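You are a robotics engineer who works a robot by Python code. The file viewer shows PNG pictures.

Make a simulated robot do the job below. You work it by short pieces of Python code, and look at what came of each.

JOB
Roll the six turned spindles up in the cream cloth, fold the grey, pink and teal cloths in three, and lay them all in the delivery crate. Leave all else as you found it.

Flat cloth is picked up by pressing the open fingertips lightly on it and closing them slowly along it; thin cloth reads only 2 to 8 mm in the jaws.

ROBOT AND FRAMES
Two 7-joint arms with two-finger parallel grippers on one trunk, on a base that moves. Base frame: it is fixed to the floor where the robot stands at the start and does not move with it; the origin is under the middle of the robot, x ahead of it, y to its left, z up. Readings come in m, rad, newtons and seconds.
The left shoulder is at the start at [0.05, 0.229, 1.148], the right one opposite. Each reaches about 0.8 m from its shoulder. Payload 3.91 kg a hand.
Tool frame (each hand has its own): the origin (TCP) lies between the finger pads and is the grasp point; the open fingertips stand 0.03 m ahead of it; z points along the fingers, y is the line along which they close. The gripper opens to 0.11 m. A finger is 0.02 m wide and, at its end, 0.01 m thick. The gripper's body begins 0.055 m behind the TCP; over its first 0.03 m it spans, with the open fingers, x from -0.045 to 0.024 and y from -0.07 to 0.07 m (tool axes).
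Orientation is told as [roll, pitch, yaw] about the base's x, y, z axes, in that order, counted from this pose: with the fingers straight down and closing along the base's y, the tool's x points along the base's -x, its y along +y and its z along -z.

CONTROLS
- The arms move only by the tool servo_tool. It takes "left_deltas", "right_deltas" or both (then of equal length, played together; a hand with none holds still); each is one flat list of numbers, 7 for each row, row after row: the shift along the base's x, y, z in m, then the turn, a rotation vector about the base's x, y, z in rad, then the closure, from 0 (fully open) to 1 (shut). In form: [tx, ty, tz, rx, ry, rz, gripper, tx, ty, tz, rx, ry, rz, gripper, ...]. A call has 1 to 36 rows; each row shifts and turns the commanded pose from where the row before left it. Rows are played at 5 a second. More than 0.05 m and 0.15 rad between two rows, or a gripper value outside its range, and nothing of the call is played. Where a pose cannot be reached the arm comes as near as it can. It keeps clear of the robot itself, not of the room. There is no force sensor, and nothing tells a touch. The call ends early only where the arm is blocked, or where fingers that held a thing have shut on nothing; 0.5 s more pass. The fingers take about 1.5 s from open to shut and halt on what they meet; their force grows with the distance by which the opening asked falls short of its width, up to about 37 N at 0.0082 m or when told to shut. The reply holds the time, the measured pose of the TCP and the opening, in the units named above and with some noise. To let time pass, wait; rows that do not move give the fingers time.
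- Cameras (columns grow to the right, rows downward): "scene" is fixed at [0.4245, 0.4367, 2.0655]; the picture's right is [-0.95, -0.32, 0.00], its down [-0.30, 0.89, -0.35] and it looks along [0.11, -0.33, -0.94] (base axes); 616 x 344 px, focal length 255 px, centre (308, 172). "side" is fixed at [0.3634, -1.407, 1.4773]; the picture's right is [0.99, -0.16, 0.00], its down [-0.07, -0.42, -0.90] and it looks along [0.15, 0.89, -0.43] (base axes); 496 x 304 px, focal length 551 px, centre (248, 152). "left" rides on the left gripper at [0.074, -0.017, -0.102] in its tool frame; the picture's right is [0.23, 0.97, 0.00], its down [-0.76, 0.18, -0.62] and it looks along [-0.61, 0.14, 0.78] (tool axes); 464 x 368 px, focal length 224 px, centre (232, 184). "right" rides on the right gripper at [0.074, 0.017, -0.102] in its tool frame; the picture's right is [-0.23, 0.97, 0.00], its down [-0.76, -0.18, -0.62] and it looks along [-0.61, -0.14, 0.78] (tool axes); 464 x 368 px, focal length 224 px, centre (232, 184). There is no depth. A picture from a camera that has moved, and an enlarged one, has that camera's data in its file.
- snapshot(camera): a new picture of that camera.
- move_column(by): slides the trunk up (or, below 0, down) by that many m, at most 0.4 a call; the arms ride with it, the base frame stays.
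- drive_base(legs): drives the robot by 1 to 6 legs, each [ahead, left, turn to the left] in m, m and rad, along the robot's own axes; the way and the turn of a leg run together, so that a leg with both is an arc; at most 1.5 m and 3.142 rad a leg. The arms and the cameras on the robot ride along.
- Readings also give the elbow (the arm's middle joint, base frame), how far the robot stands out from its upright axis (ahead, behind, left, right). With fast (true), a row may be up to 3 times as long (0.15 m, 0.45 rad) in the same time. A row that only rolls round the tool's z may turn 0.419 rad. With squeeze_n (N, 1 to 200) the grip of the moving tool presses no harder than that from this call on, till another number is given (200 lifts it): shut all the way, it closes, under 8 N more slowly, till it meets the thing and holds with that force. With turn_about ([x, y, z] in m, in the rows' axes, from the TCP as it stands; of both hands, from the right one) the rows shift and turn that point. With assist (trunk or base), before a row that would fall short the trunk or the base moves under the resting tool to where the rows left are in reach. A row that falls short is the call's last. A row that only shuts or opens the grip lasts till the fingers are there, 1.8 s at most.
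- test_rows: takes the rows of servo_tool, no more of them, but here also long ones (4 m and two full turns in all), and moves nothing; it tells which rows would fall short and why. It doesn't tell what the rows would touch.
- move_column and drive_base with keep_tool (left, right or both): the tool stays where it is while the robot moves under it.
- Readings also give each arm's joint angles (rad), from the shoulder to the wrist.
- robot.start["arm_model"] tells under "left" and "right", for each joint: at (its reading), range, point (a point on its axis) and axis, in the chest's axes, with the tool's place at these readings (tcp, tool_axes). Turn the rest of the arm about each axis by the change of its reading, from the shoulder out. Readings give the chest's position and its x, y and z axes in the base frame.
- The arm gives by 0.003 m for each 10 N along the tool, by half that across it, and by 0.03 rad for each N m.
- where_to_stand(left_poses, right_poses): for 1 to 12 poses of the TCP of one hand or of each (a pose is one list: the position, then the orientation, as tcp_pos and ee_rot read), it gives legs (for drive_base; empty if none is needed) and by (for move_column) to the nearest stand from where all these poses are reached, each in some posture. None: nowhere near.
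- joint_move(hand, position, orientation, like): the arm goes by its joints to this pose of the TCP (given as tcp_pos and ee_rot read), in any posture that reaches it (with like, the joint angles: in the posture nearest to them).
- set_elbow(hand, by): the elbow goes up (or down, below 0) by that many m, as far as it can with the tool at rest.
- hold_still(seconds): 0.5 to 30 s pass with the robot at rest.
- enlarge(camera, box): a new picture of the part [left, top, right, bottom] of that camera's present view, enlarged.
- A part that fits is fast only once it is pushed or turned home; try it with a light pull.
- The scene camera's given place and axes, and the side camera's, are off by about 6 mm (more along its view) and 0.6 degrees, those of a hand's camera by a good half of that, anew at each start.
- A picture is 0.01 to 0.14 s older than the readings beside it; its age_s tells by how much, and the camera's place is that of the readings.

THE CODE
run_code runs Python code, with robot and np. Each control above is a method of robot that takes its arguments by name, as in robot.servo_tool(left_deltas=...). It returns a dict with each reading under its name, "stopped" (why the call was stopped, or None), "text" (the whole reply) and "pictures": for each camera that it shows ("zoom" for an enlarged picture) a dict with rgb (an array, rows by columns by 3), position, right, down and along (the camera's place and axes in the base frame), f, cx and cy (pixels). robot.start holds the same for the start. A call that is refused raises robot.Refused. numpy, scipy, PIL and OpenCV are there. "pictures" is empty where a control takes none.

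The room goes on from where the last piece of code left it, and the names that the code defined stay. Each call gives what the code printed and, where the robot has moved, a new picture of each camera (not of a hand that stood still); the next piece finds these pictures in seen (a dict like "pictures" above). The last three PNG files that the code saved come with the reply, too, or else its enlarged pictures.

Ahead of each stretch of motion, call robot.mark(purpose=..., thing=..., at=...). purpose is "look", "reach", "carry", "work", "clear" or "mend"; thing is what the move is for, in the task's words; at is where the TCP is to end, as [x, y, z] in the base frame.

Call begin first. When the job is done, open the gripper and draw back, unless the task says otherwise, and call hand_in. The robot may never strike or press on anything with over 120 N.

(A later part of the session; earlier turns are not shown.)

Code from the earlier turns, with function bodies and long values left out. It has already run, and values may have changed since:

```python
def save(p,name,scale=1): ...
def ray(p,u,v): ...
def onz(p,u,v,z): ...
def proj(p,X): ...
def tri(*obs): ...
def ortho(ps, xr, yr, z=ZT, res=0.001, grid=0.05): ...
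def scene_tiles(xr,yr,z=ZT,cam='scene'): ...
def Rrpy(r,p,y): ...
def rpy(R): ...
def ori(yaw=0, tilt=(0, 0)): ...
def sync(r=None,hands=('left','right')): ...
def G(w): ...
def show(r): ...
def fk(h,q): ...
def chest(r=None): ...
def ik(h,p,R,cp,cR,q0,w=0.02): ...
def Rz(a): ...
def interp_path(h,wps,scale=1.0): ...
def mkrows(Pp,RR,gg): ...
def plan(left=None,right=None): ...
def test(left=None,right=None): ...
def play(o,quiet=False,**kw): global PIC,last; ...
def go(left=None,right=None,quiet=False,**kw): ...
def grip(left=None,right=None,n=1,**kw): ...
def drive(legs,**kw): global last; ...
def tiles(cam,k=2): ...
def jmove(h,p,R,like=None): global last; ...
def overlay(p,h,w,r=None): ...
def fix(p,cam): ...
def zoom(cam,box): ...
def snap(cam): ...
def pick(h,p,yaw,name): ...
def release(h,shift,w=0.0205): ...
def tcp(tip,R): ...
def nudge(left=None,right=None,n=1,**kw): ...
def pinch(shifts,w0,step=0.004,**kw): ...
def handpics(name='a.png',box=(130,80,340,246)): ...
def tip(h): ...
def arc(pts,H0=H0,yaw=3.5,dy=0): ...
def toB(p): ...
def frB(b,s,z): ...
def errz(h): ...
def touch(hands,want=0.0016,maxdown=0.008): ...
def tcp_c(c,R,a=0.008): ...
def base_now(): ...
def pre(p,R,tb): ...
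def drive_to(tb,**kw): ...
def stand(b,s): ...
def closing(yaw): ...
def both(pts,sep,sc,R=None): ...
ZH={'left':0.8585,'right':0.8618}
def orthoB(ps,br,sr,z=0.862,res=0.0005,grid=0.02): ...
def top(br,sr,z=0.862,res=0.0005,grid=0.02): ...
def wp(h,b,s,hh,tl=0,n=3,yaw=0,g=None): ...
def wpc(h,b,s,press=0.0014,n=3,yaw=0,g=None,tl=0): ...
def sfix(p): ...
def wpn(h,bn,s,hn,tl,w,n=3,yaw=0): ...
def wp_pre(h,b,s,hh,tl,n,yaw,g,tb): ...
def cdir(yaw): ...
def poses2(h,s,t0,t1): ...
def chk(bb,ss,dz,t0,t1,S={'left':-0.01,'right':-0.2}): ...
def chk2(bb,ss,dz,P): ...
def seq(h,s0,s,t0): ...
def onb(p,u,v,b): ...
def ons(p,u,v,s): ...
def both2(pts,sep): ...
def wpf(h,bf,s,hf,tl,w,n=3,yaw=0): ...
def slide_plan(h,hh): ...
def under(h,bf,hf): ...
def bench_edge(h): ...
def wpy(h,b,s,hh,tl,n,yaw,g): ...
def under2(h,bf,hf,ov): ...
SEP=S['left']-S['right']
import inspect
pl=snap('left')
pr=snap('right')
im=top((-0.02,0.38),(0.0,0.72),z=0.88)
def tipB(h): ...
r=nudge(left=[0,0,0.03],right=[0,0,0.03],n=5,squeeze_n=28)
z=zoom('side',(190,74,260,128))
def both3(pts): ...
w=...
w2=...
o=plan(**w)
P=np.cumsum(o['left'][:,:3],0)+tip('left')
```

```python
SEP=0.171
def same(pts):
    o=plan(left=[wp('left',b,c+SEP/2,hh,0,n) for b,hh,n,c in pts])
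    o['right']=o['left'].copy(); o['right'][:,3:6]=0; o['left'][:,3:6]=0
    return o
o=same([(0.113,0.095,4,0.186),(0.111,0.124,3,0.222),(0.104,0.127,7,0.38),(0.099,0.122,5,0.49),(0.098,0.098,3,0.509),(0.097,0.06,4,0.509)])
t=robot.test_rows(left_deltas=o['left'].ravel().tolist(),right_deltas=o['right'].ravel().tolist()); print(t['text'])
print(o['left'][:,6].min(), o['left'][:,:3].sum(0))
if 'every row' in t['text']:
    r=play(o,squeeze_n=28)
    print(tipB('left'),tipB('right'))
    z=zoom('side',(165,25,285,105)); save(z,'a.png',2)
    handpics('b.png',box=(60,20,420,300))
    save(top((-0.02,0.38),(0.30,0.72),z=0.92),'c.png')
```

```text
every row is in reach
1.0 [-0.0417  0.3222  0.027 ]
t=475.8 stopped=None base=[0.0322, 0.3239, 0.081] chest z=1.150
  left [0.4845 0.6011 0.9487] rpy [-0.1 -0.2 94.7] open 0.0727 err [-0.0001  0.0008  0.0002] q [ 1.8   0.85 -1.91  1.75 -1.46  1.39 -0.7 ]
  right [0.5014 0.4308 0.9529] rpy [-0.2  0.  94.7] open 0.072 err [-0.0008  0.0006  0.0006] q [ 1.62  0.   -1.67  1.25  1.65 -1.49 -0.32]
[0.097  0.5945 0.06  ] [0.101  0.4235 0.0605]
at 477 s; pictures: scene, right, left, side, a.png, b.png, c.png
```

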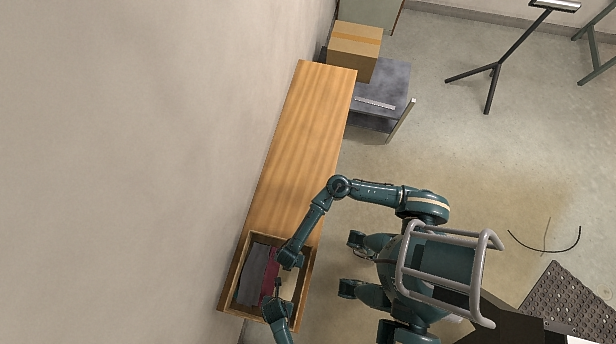

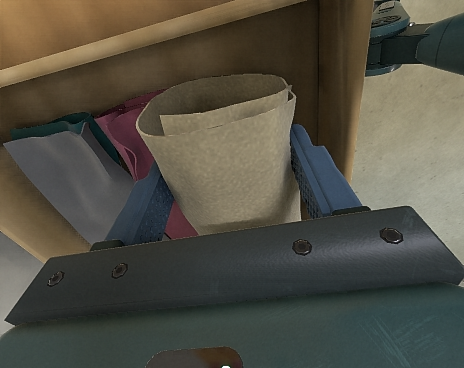

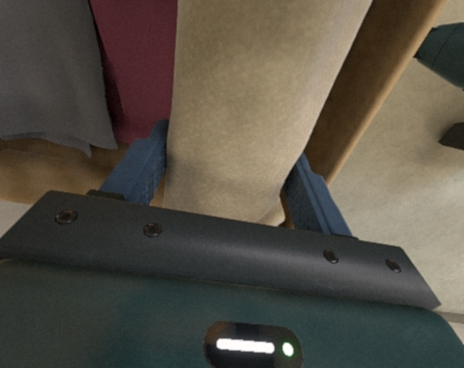

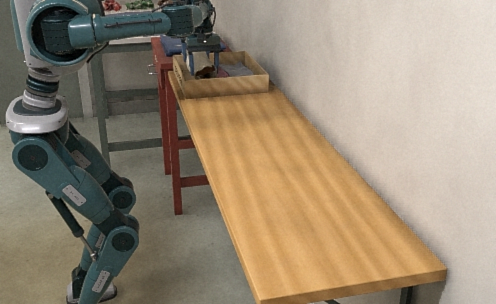

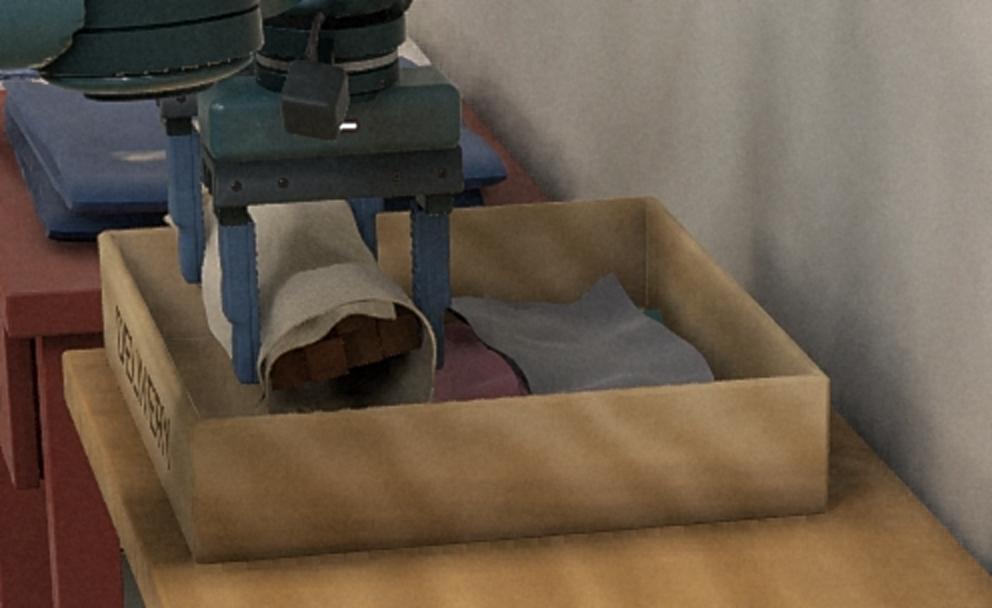

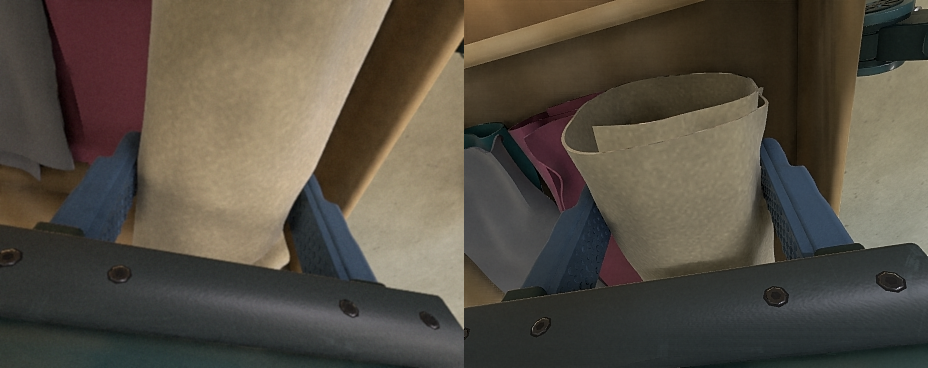

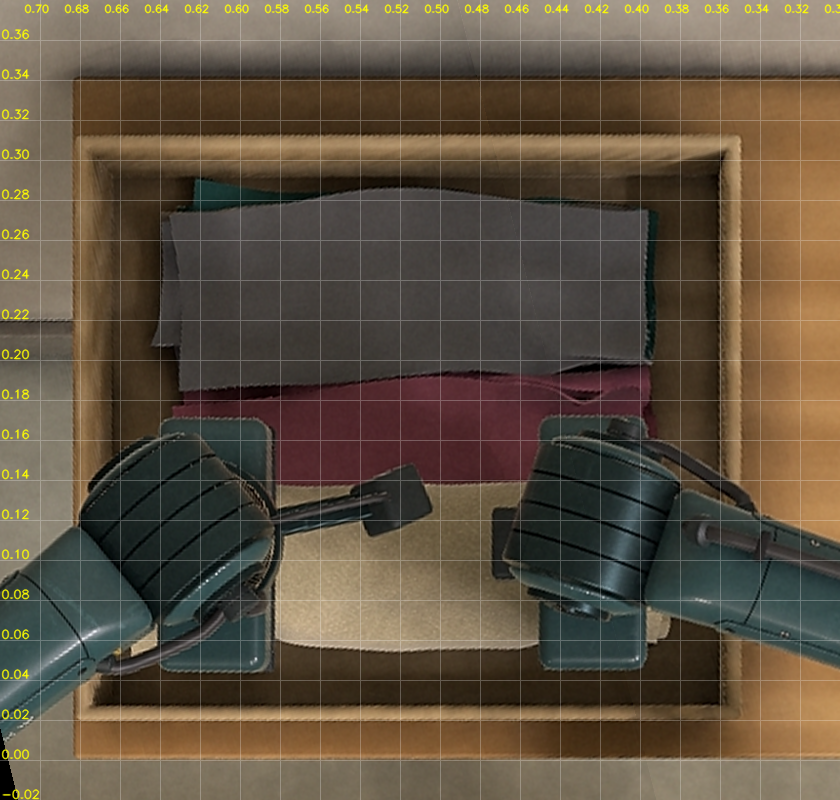

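```python
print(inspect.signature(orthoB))
pl=snap('left'); pr=snap('right')
a=orthoB([pl],(-0.02,0.22),(0.42,0.70),ZH['left']+0.064,0.0004,0.01)
b=orthoB([pr],(-0.02,0.22),(0.28,0.56),ZH['right']+0.064,0.0004,0.01)
save(a,'a.png'); save(b,'b.png')
a=orthoB([pl],(-0.02,0.22),(0.42,0.70),ZH['left']+0.014,0.0004,0.01)
b=orthoB([pr],(-0.02,0.22),(0.28,0.56),ZH['right']+0.014,0.0004,0.01)
save(np.hstack([a,b]),'c.png')
```

```text
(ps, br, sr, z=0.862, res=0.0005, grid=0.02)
at 479 s; pictures: a.png, b.png, c.png
```

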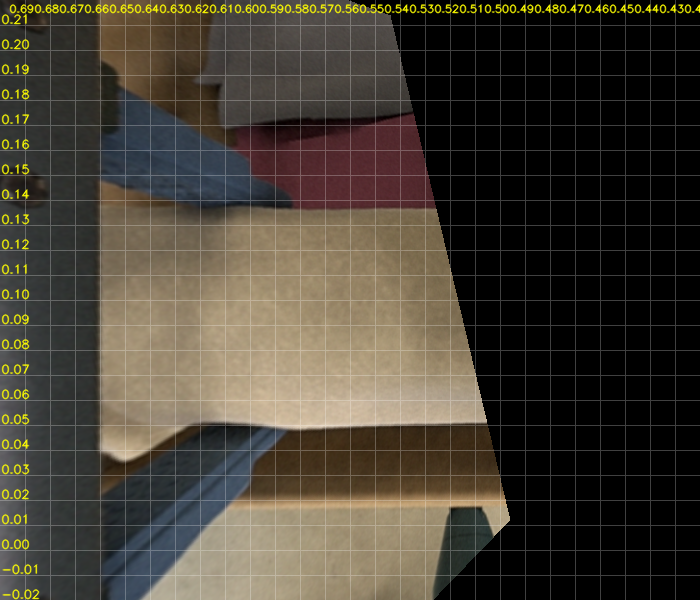

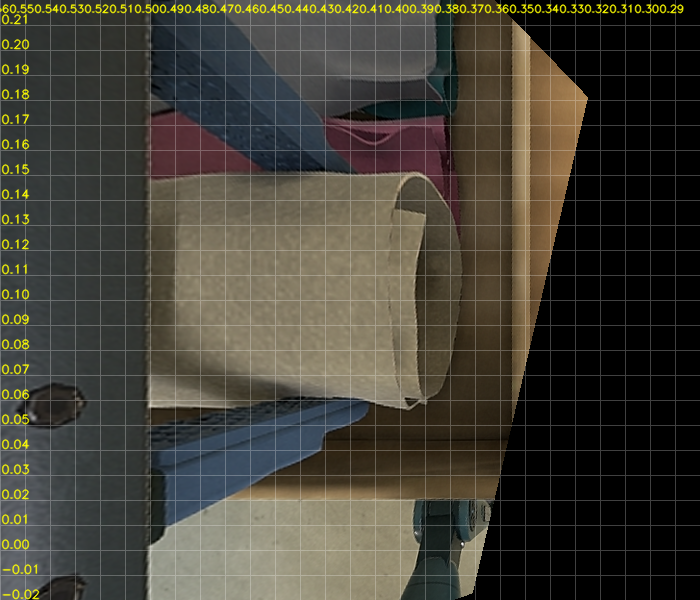

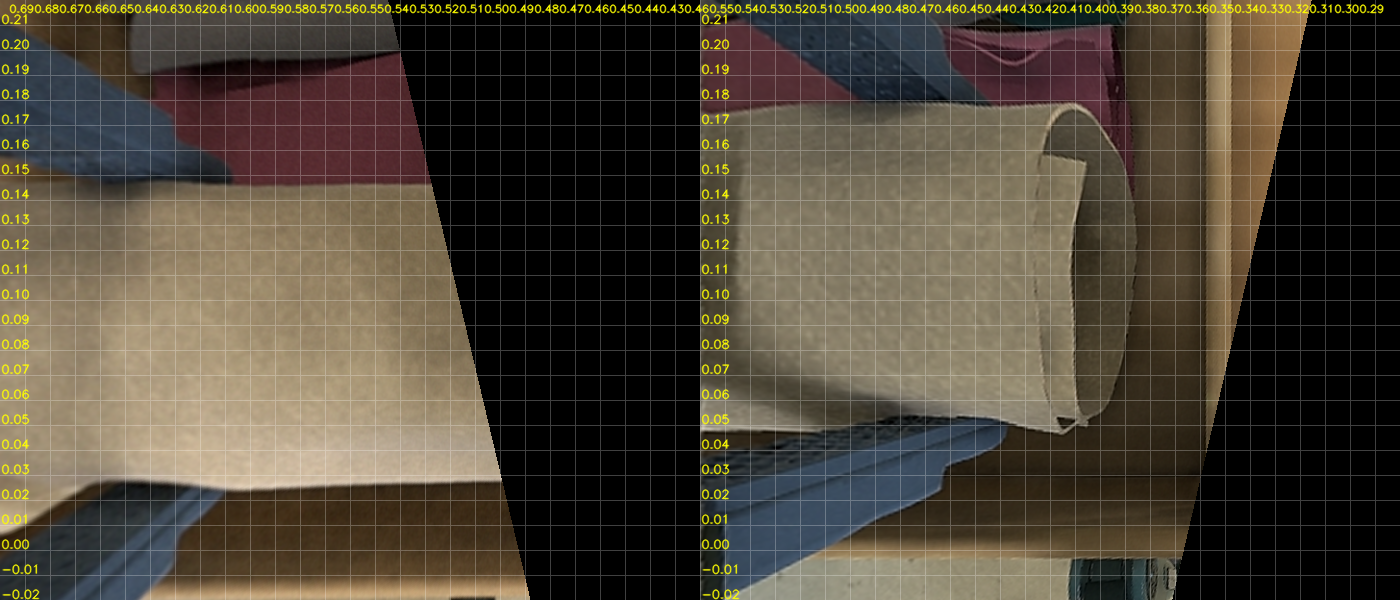

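```python
o=same([(0.096,0.042,2,0.509),(0.089,0.022,3,0.509),(0.087,0.013,3,0.509)])
r=play(o,squeeze_n=28)
print(tipB('left'),tipB('right'))
z=zoom('side',(165,35,285,115)); save(z,'a.png',2)
handpics('b.png',box=(60,20,420,300))
```

```text
t=482.6 stopped=None base=[0.0322, 0.3239, 0.081] chest z=1.150
  left [0.4747 0.5999 0.9017] rpy [-0.8 -0.2 94.8] open 0.0724 err [0.     0.0004 0.0002] q [ 1.73  0.86 -1.96  1.79 -1.54  1.28 -0.66]
  right [0.4921 0.4297 0.9058] rpy [-0.2  0.  94.6] open 0.072 err [-0.0001  0.0003  0.0005] q [ 1.54  0.   -1.72  1.28  1.58 -1.42 -0.29]
[0.087  0.5945 0.013 ] [0.091  0.4235 0.0135]
at 483 s; pictures: scene, right, left, side, a.png, b.png
```

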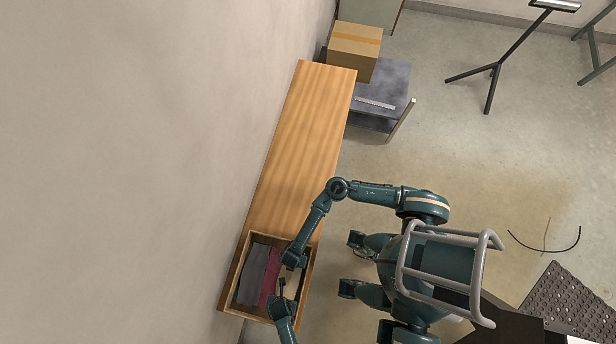

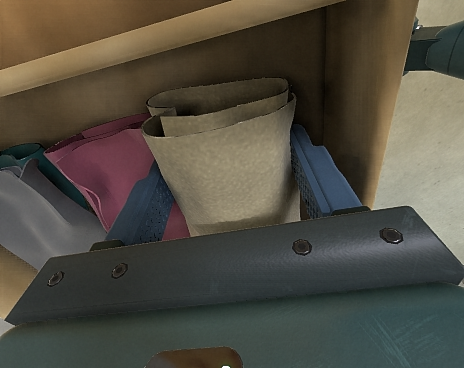

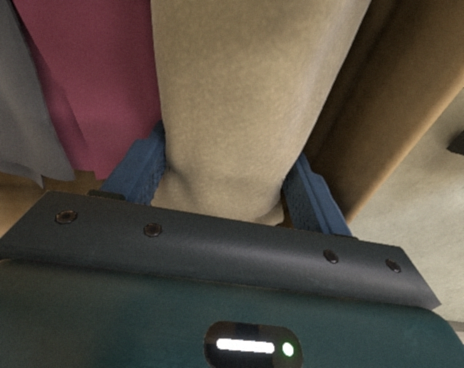

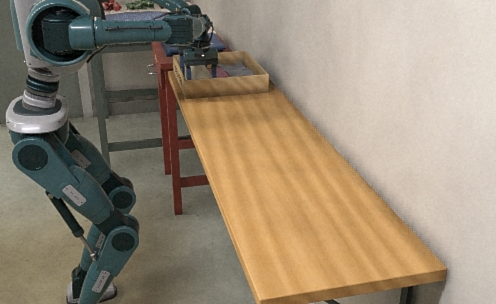

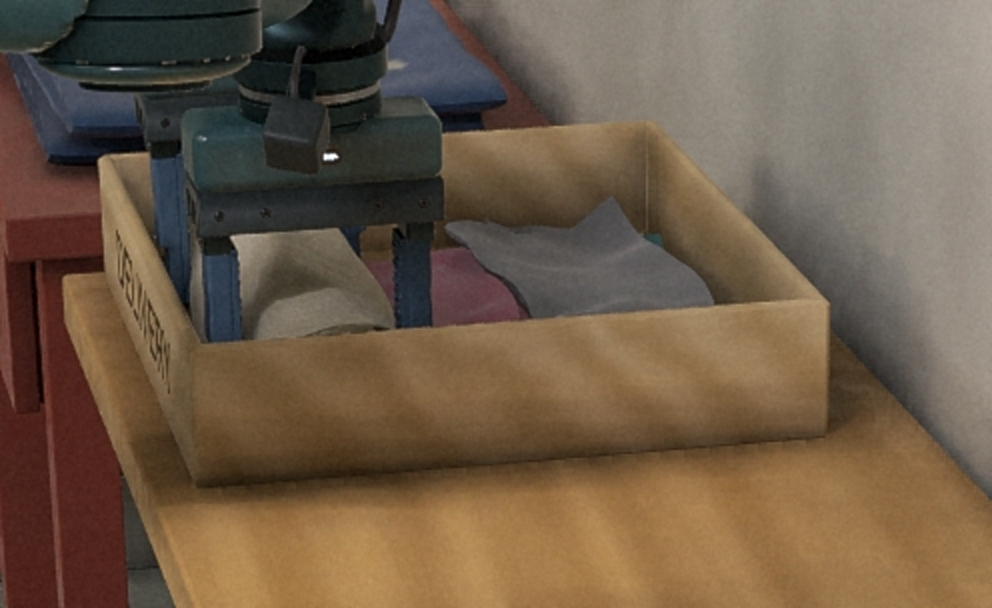

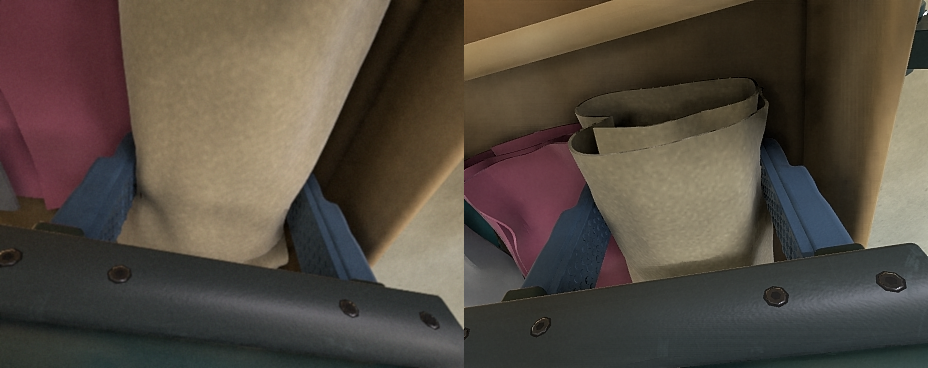

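```python
robot.mark(purpose='clear',thing='cream roll with the six spindles',at=[float(v) for v in frB(0.091,0.5945,ZH['left']+0.16)])
rows=[]
for wd,db,dz in ((0.072,0,0),(0.0755,0.0005,0),(0.079,0.001,0.0005),(0.083,0.001,0.001),(0.087,0.0015,0.001)):
    d=np.array(frB(0.1+db,0.5,dz))-np.array(frB(0.1,0.5,0))
    rows.append(np.r_[d,0,0,0,G(wd)])
rows=np.array(rows); print(rows)
r=play({'left':rows,'right':rows.copy()})
print(tipB('left'),tipB('right'))
z=zoom('side',(165,35,285,115)); save(z,'a.png',2)
handpics('b.png',box=(60,20,420,300))
```

```text
[[0.     0.     0.     0.     0.     0.     0.3455]
 [0.0005 0.     0.     0.     0.     0.     0.3136]
 [0.001  0.0001 0.0005 0.     0.     0.     0.2818]
 [0.001  0.0001 0.001  0.     0.     0.     0.2455]
 [0.0015 0.0001 0.001  0.     0.     0.     0.2091]]
t=485.1 stopped=None base=[0.0322, 0.3239, 0.081] chest z=1.150
  left [0.4781 0.6003 0.9034] rpy [ 0.1  0.1 94.5] open 0.0868 err [-0.0005  0.0004 -0.0006] q [ 1.72  0.85 -1.96  1.76 -1.52  1.29 -0.69]
  right [0.4958 0.43   0.9084] rpy [-0.2  0.  94.6] open 0.0868 err [-0.0004  0.0003  0.0006] q [ 1.55  0.   -1.71  1.27  1.59 -1.43 -0.3 ]
[0.091  0.5945 0.0155] [0.095  0.4235 0.016 ]
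at 485 s; pictures: scene, right, left, side, a.png, b.png
```

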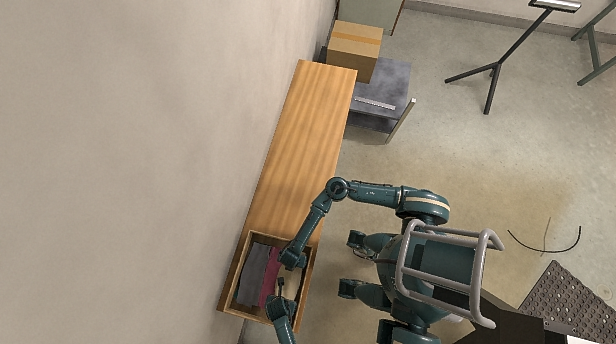

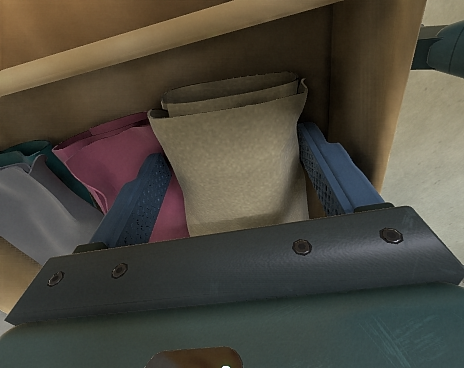

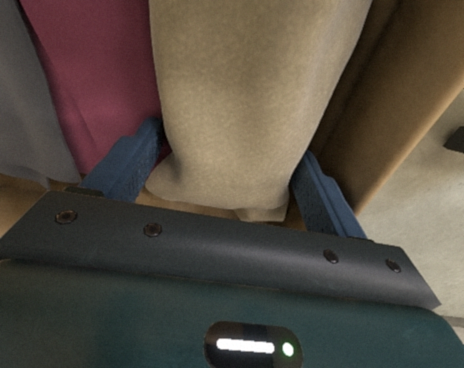

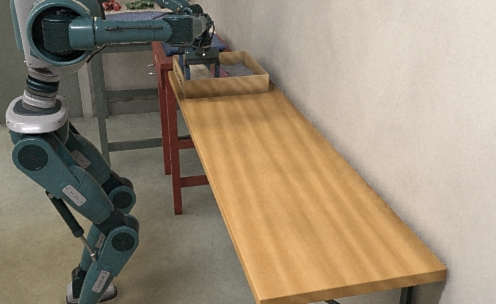

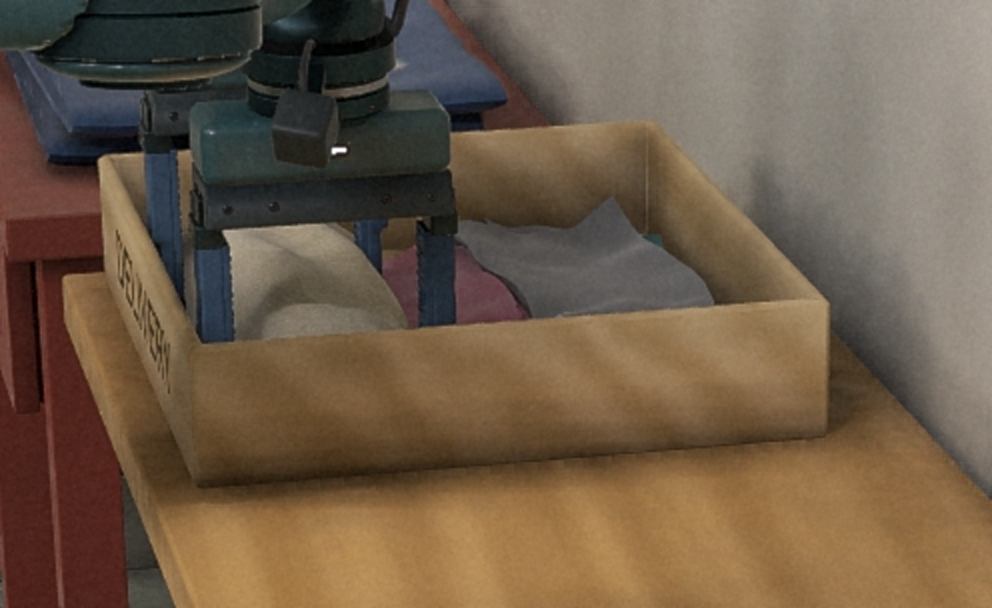

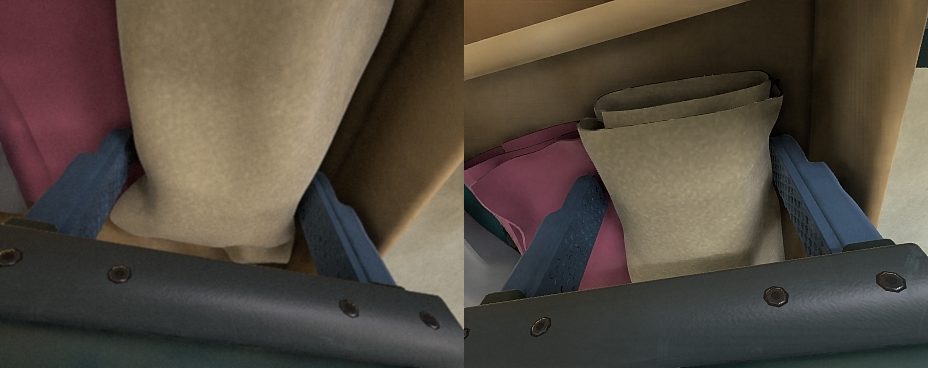

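```python
w={'left':[wp('left',0.091,0.5945,0.035,0,3,g=G(0.087)),wp('left',0.092,0.5945,0.08,0,3,g=G(0.087)),wp('left',0.088,0.615,0.16,0,4,g=0)],
   'right':[wp('right',0.095,0.4235,0.0355,0,3,g=G(0.087)),wp('right',0.096,0.4235,0.08,0,3,g=G(0.087)),wp('right',0.09,0.41,0.16,0,4,g=0)]}
t=test(**w)
if 'every row' in t['text']:
    r=go(**w)
    z=zoom('side',(165,35,285,115)); save(z,'a.png',2)
    handpics('b.png',box=(60,0,420,280))
    save(top((-0.02,0.38),(0.30,0.72),z=0.89),'c.png')
```

```text
10 rows: every row is in reach
t=487.6 stopped=None base=[0.0322, 0.3239, 0.081] chest z=1.151
  left [0.4734 0.6205 1.0484] rpy [ 0.  -0.1 94.4] open 0.1102 err [-0.0006  0.0005 -0.0001] q [ 1.98  0.91 -1.84  1.75 -1.32  1.59 -0.77]
  right [0.492  0.4164 1.0528] rpy [ 0.1 -0.1 94.6] open 0.1102 err [-0.0003  0.0005  0.001 ] q [ 1.78  0.05 -1.56  1.3   1.77 -1.65 -0.31]
at 488 s; pictures: scene, right, left, side, a.png, b.png, c.png
```

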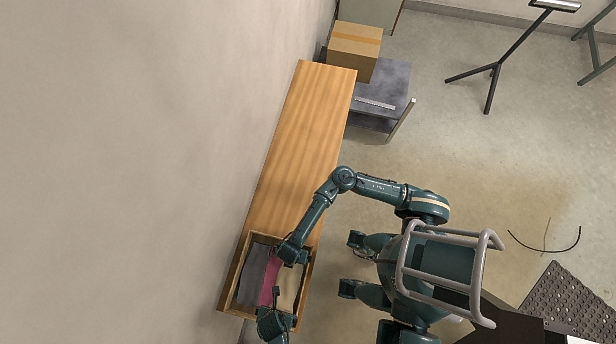

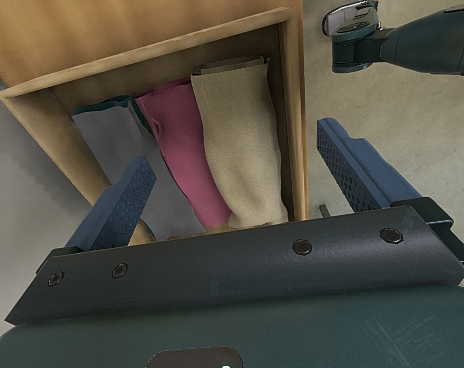

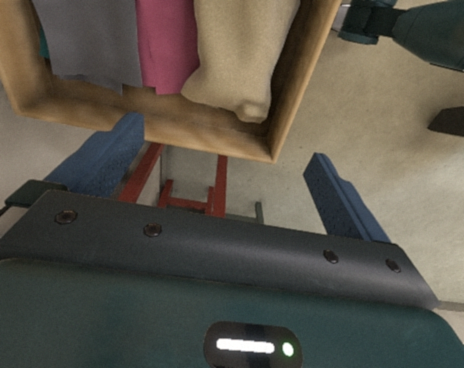

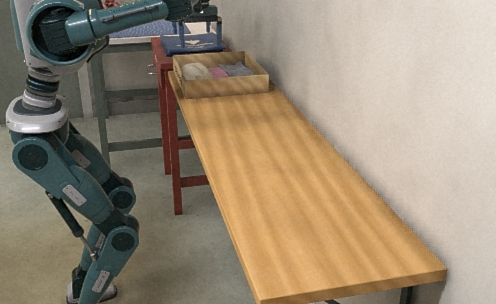

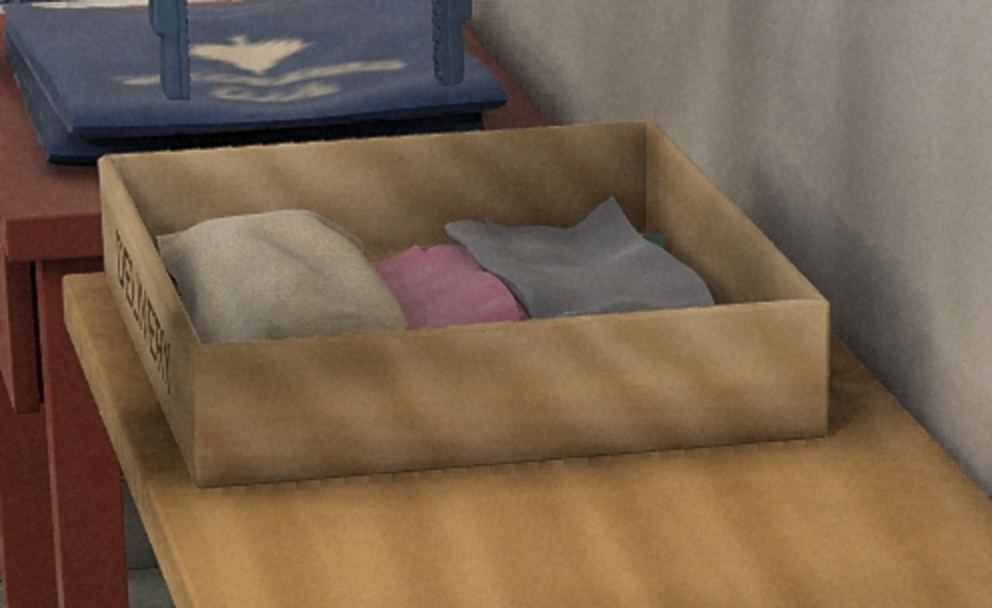

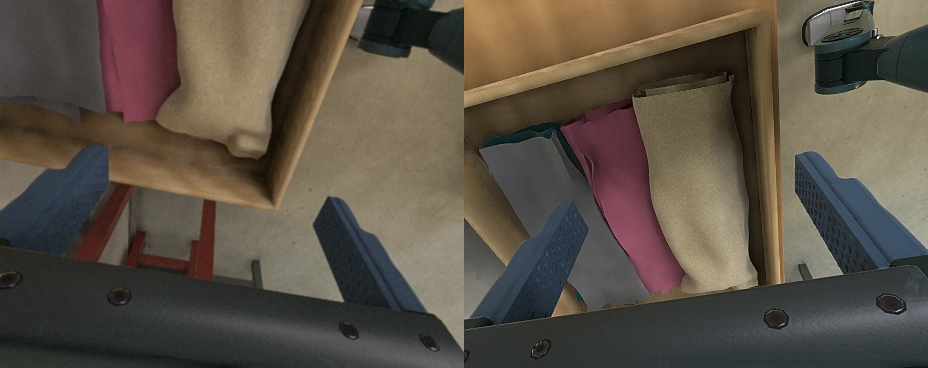

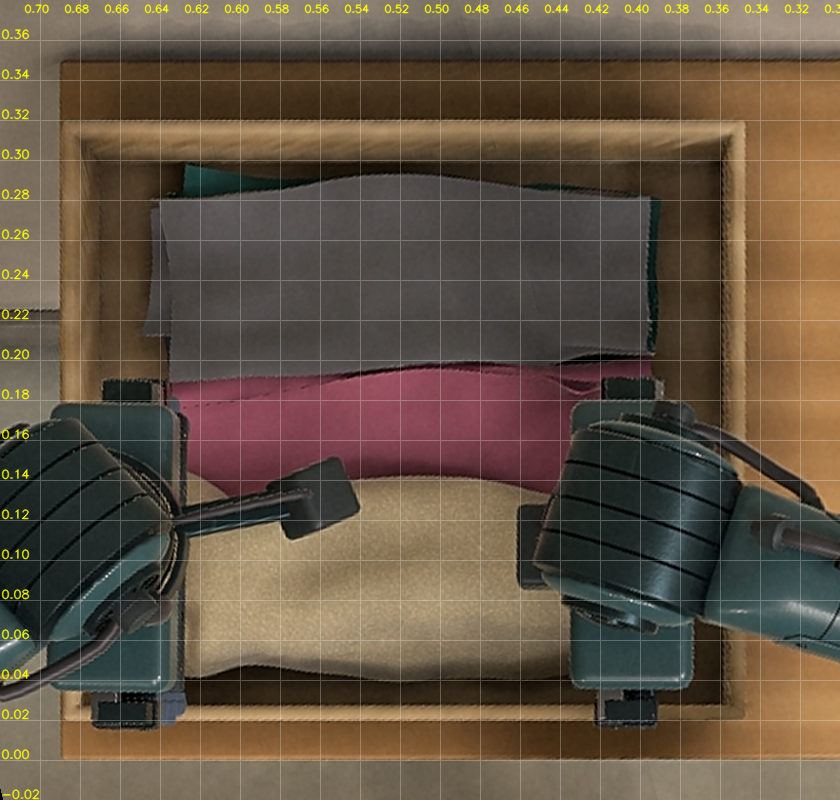

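```python
robot.mark(purpose='clear',thing='delivery crate',at=[float(v) for v in frB(0.0,0.73,ZH['left']+0.25)])
w={'left':[wp('left',0.0,0.73,0.22,0,6,g=0)],'right':[wp('right',0.02,0.24,0.20,0,6,g=0)]}
t=test(**w)
if 'every row' in t['text']:
    r=go(**w)
    save(top((-0.02,0.38),(0.30,0.72),z=0.885,res=0.0004),'c.png')
    pr=snap('right')
    def prj(p,X):
        d=np.array(X)-np.array(p['position']); return p['cx']+p['f']*(d@np.array(p['right']))/(d@np.array(p['along'])), p['cy']+p['f']*(d@np.array(p['down']))/(d@np.array(p['along']))
    u,v=prj(pr,frB(0.13,0.42,0.885)); print(u,v)
    save(zoom('right',(u-70,max(0,v-50),u+70,max(0,v-50)+111)),'a.png',2)
```

```text
6 rows: every row is in reach
t=489.3 stopped=None base=[0.0322, 0.3239, 0.081] chest z=1.151
  left [0.3768 0.7285 1.1087] rpy [-0.1  0.  94.3] open 0.1102 err [-0.0004  0.0008  0.0002] q [ 2.16  1.32 -1.76  1.91 -1.3   1.88 -0.96]
  right [0.4354 0.2415 1.0922] rpy [ 0.1 -0.2 94.6] open 0.1102 err [-0.0007  0.0007  0.0004] q [ 1.86  0.64 -1.48  1.91  1.88 -1.73 -0.26]
195.0293452369989 196.22961227493502
at 489 s; pictures: scene, right, left, side, c.png, a.png
```

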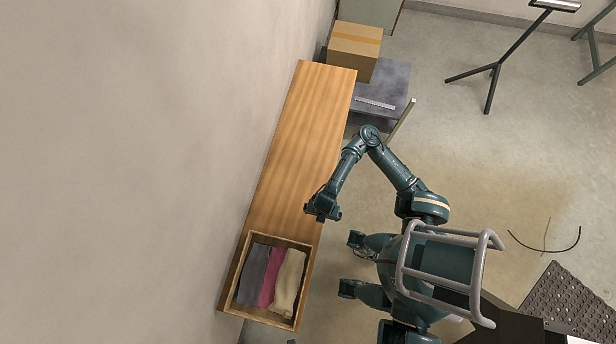

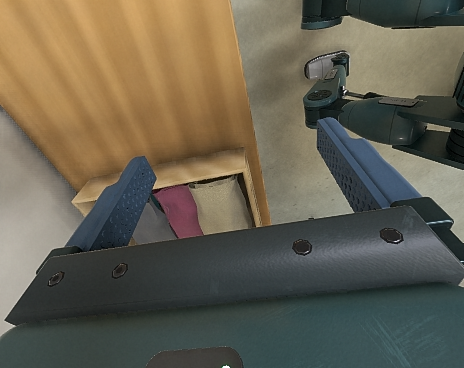

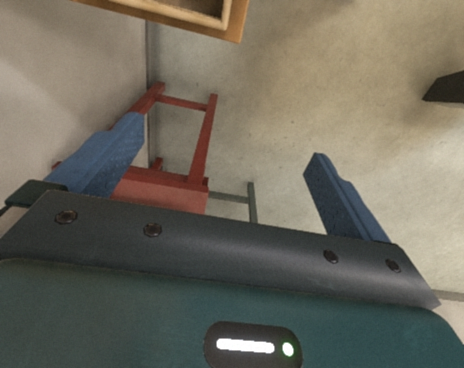

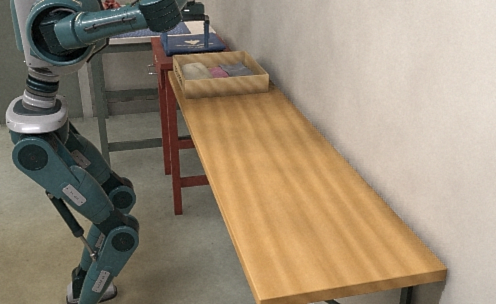

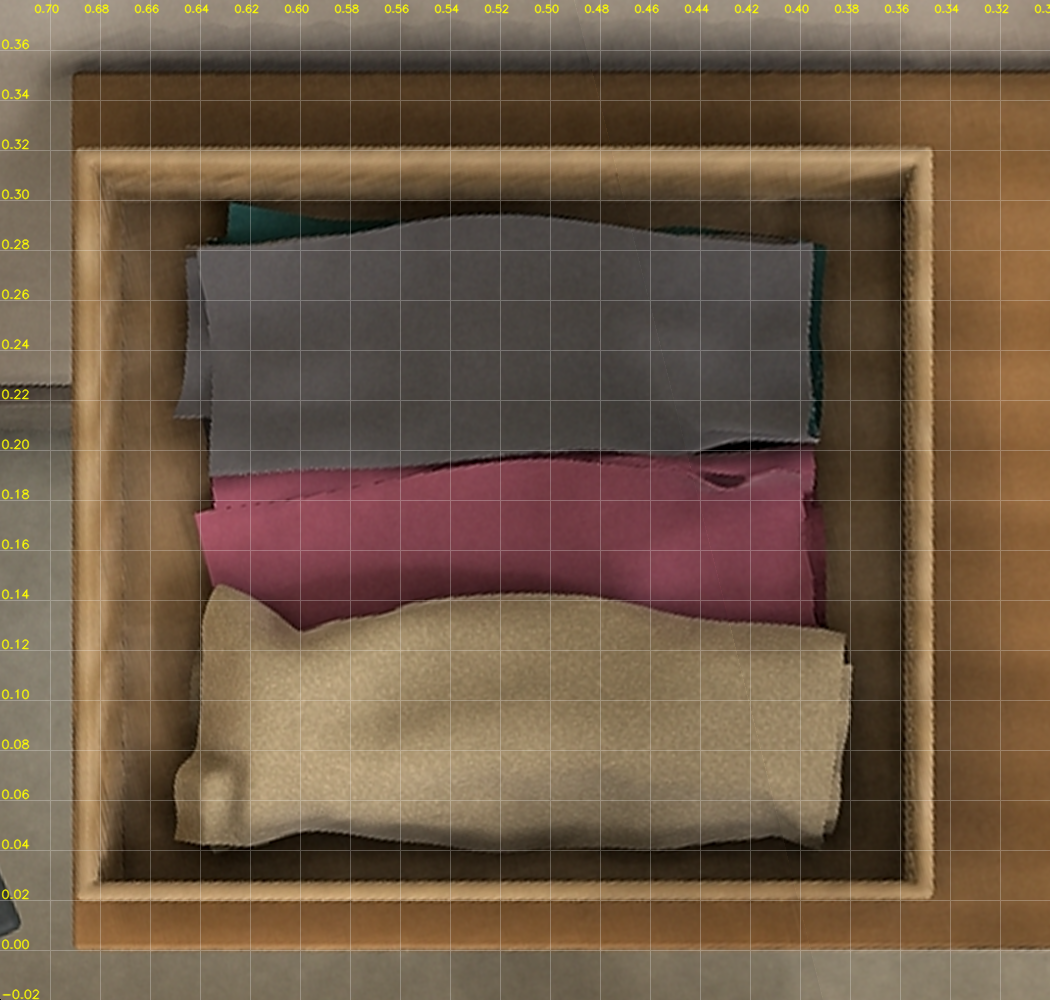

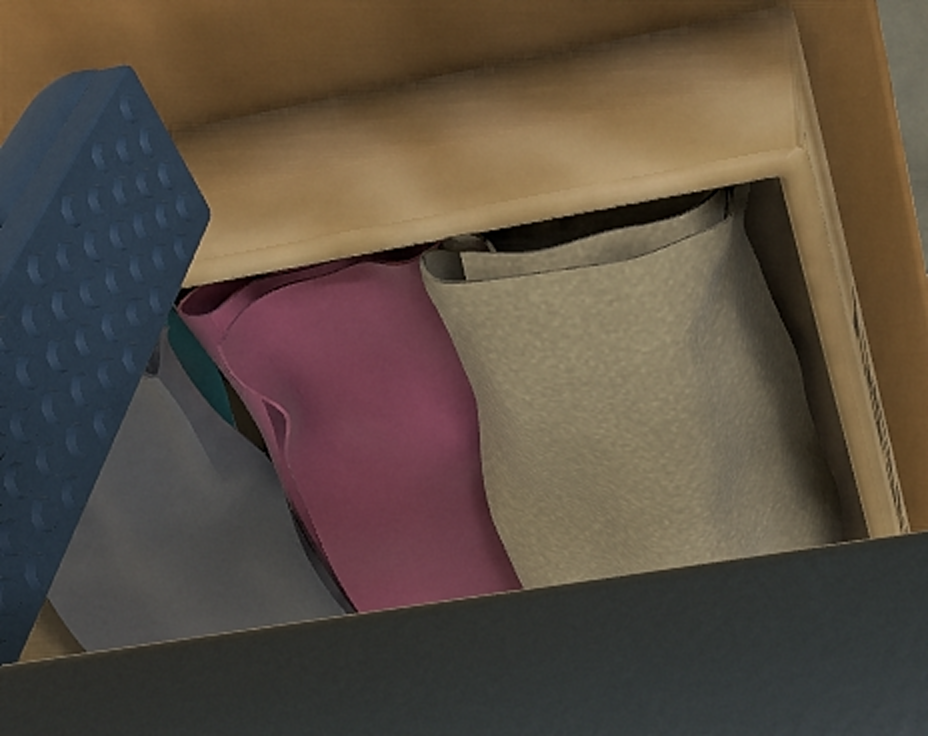

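```python
s0=robot.start['pictures']['scene']['rgb']; s1=snap('scene')['rgb']
d0=robot.start['pictures']['side']['rgb']; d1=snap('side')['rgb']
save(np.vstack([s0,s1]),'a.png',2)
save(np.vstack([d0,d1]),'b.png',2)
save(zoom('side',(165,35,285,115)),'c.png',2)
```

```text
at 489 s; pictures: a.png, b.png, c.png
```

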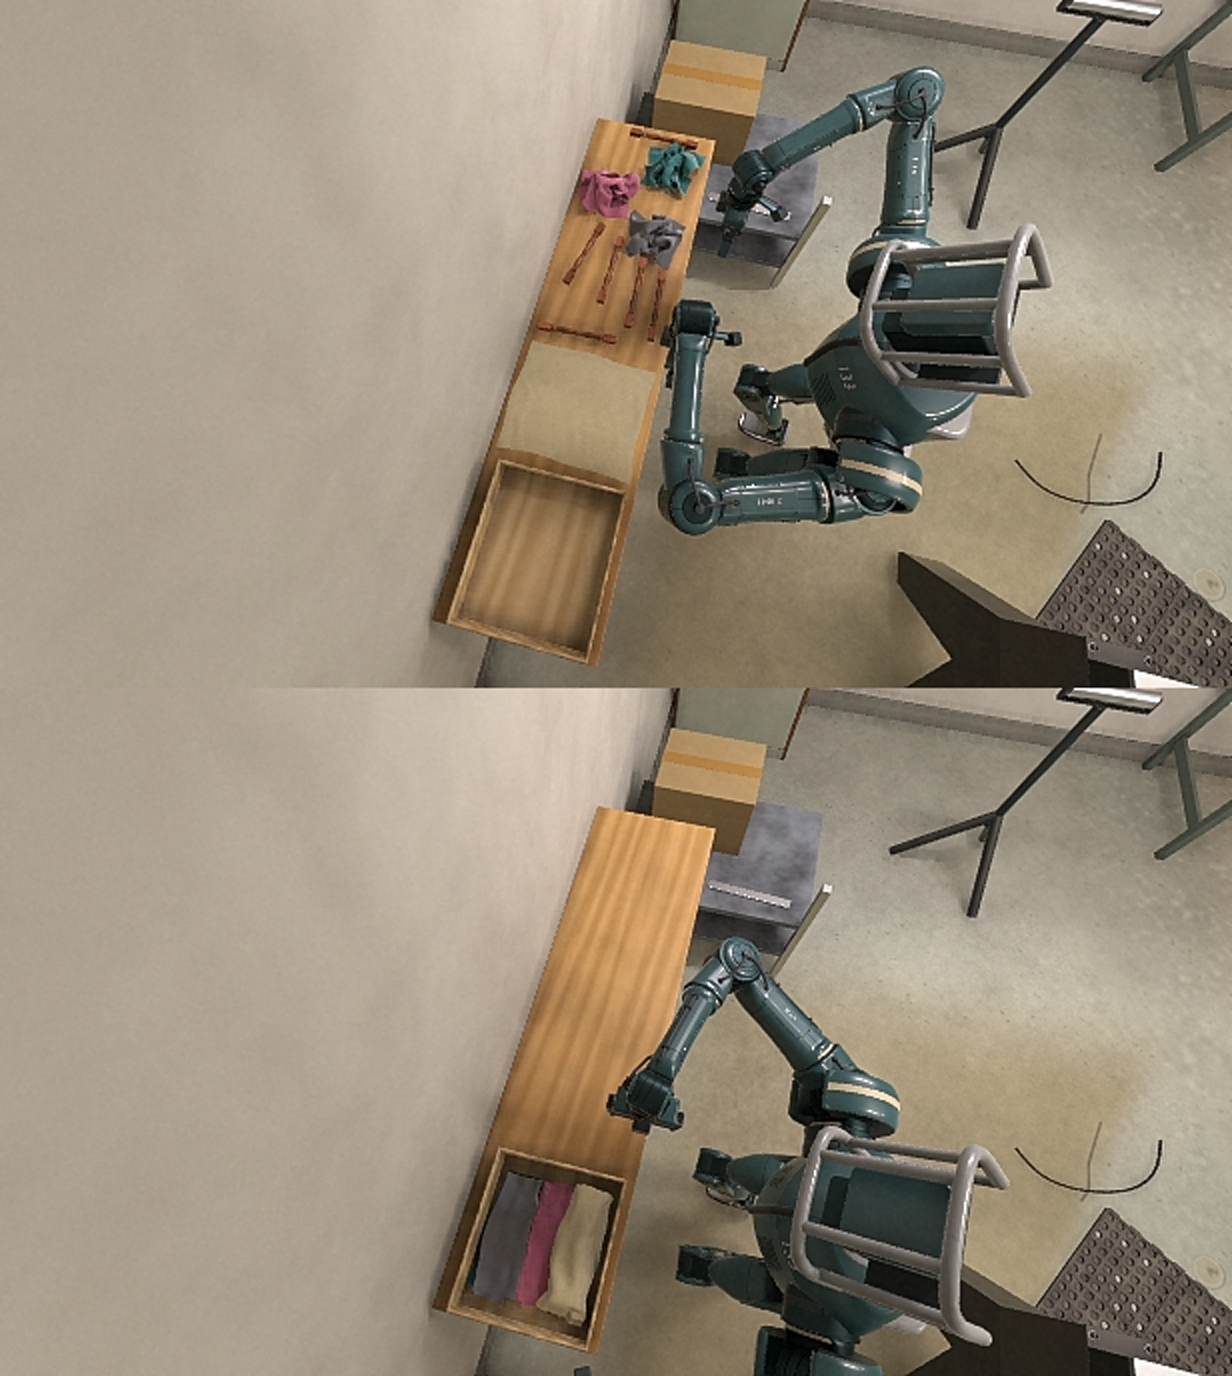

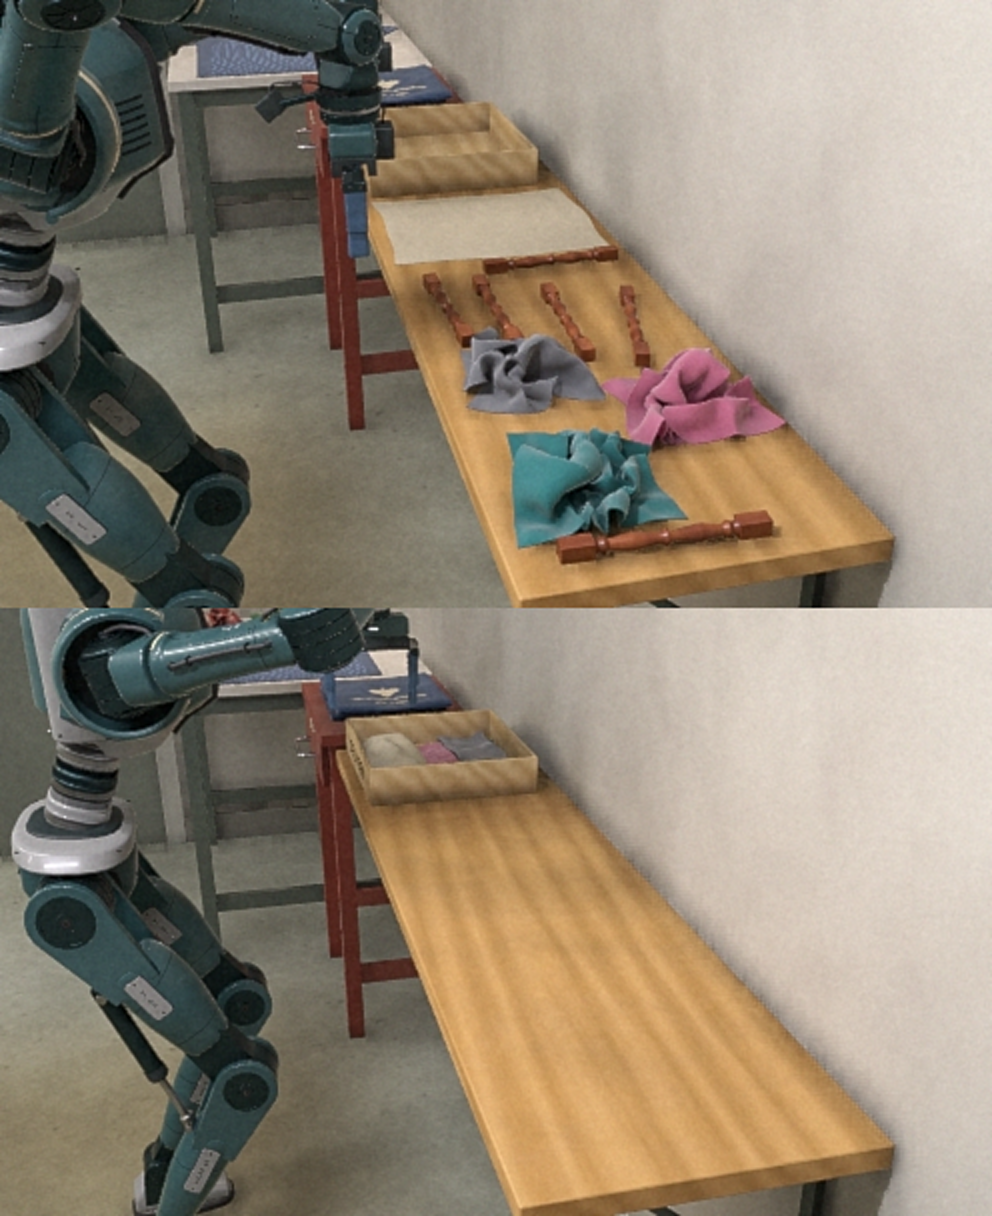

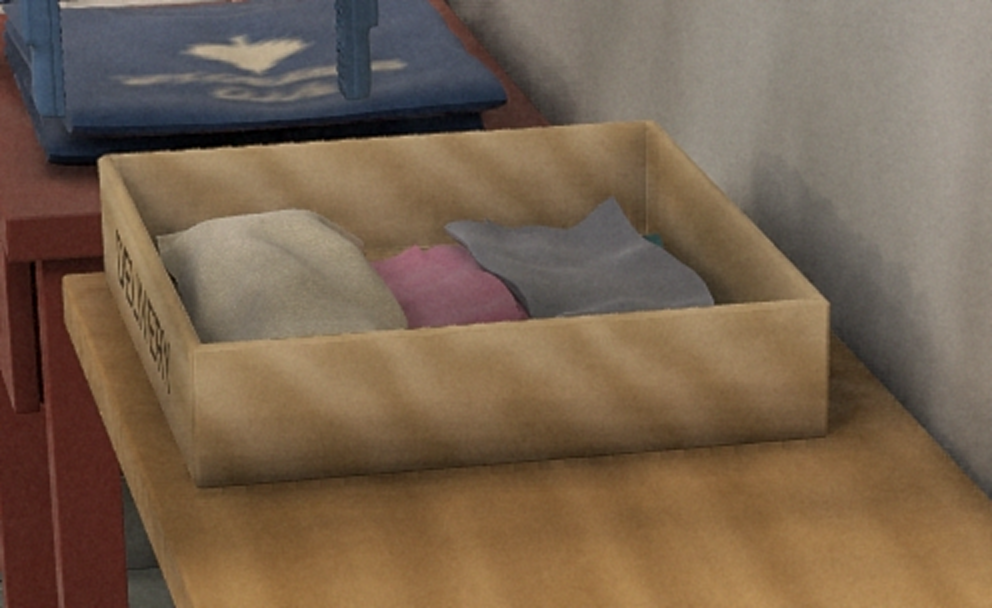

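Request:
hand_in()

```text
Handed in.
```

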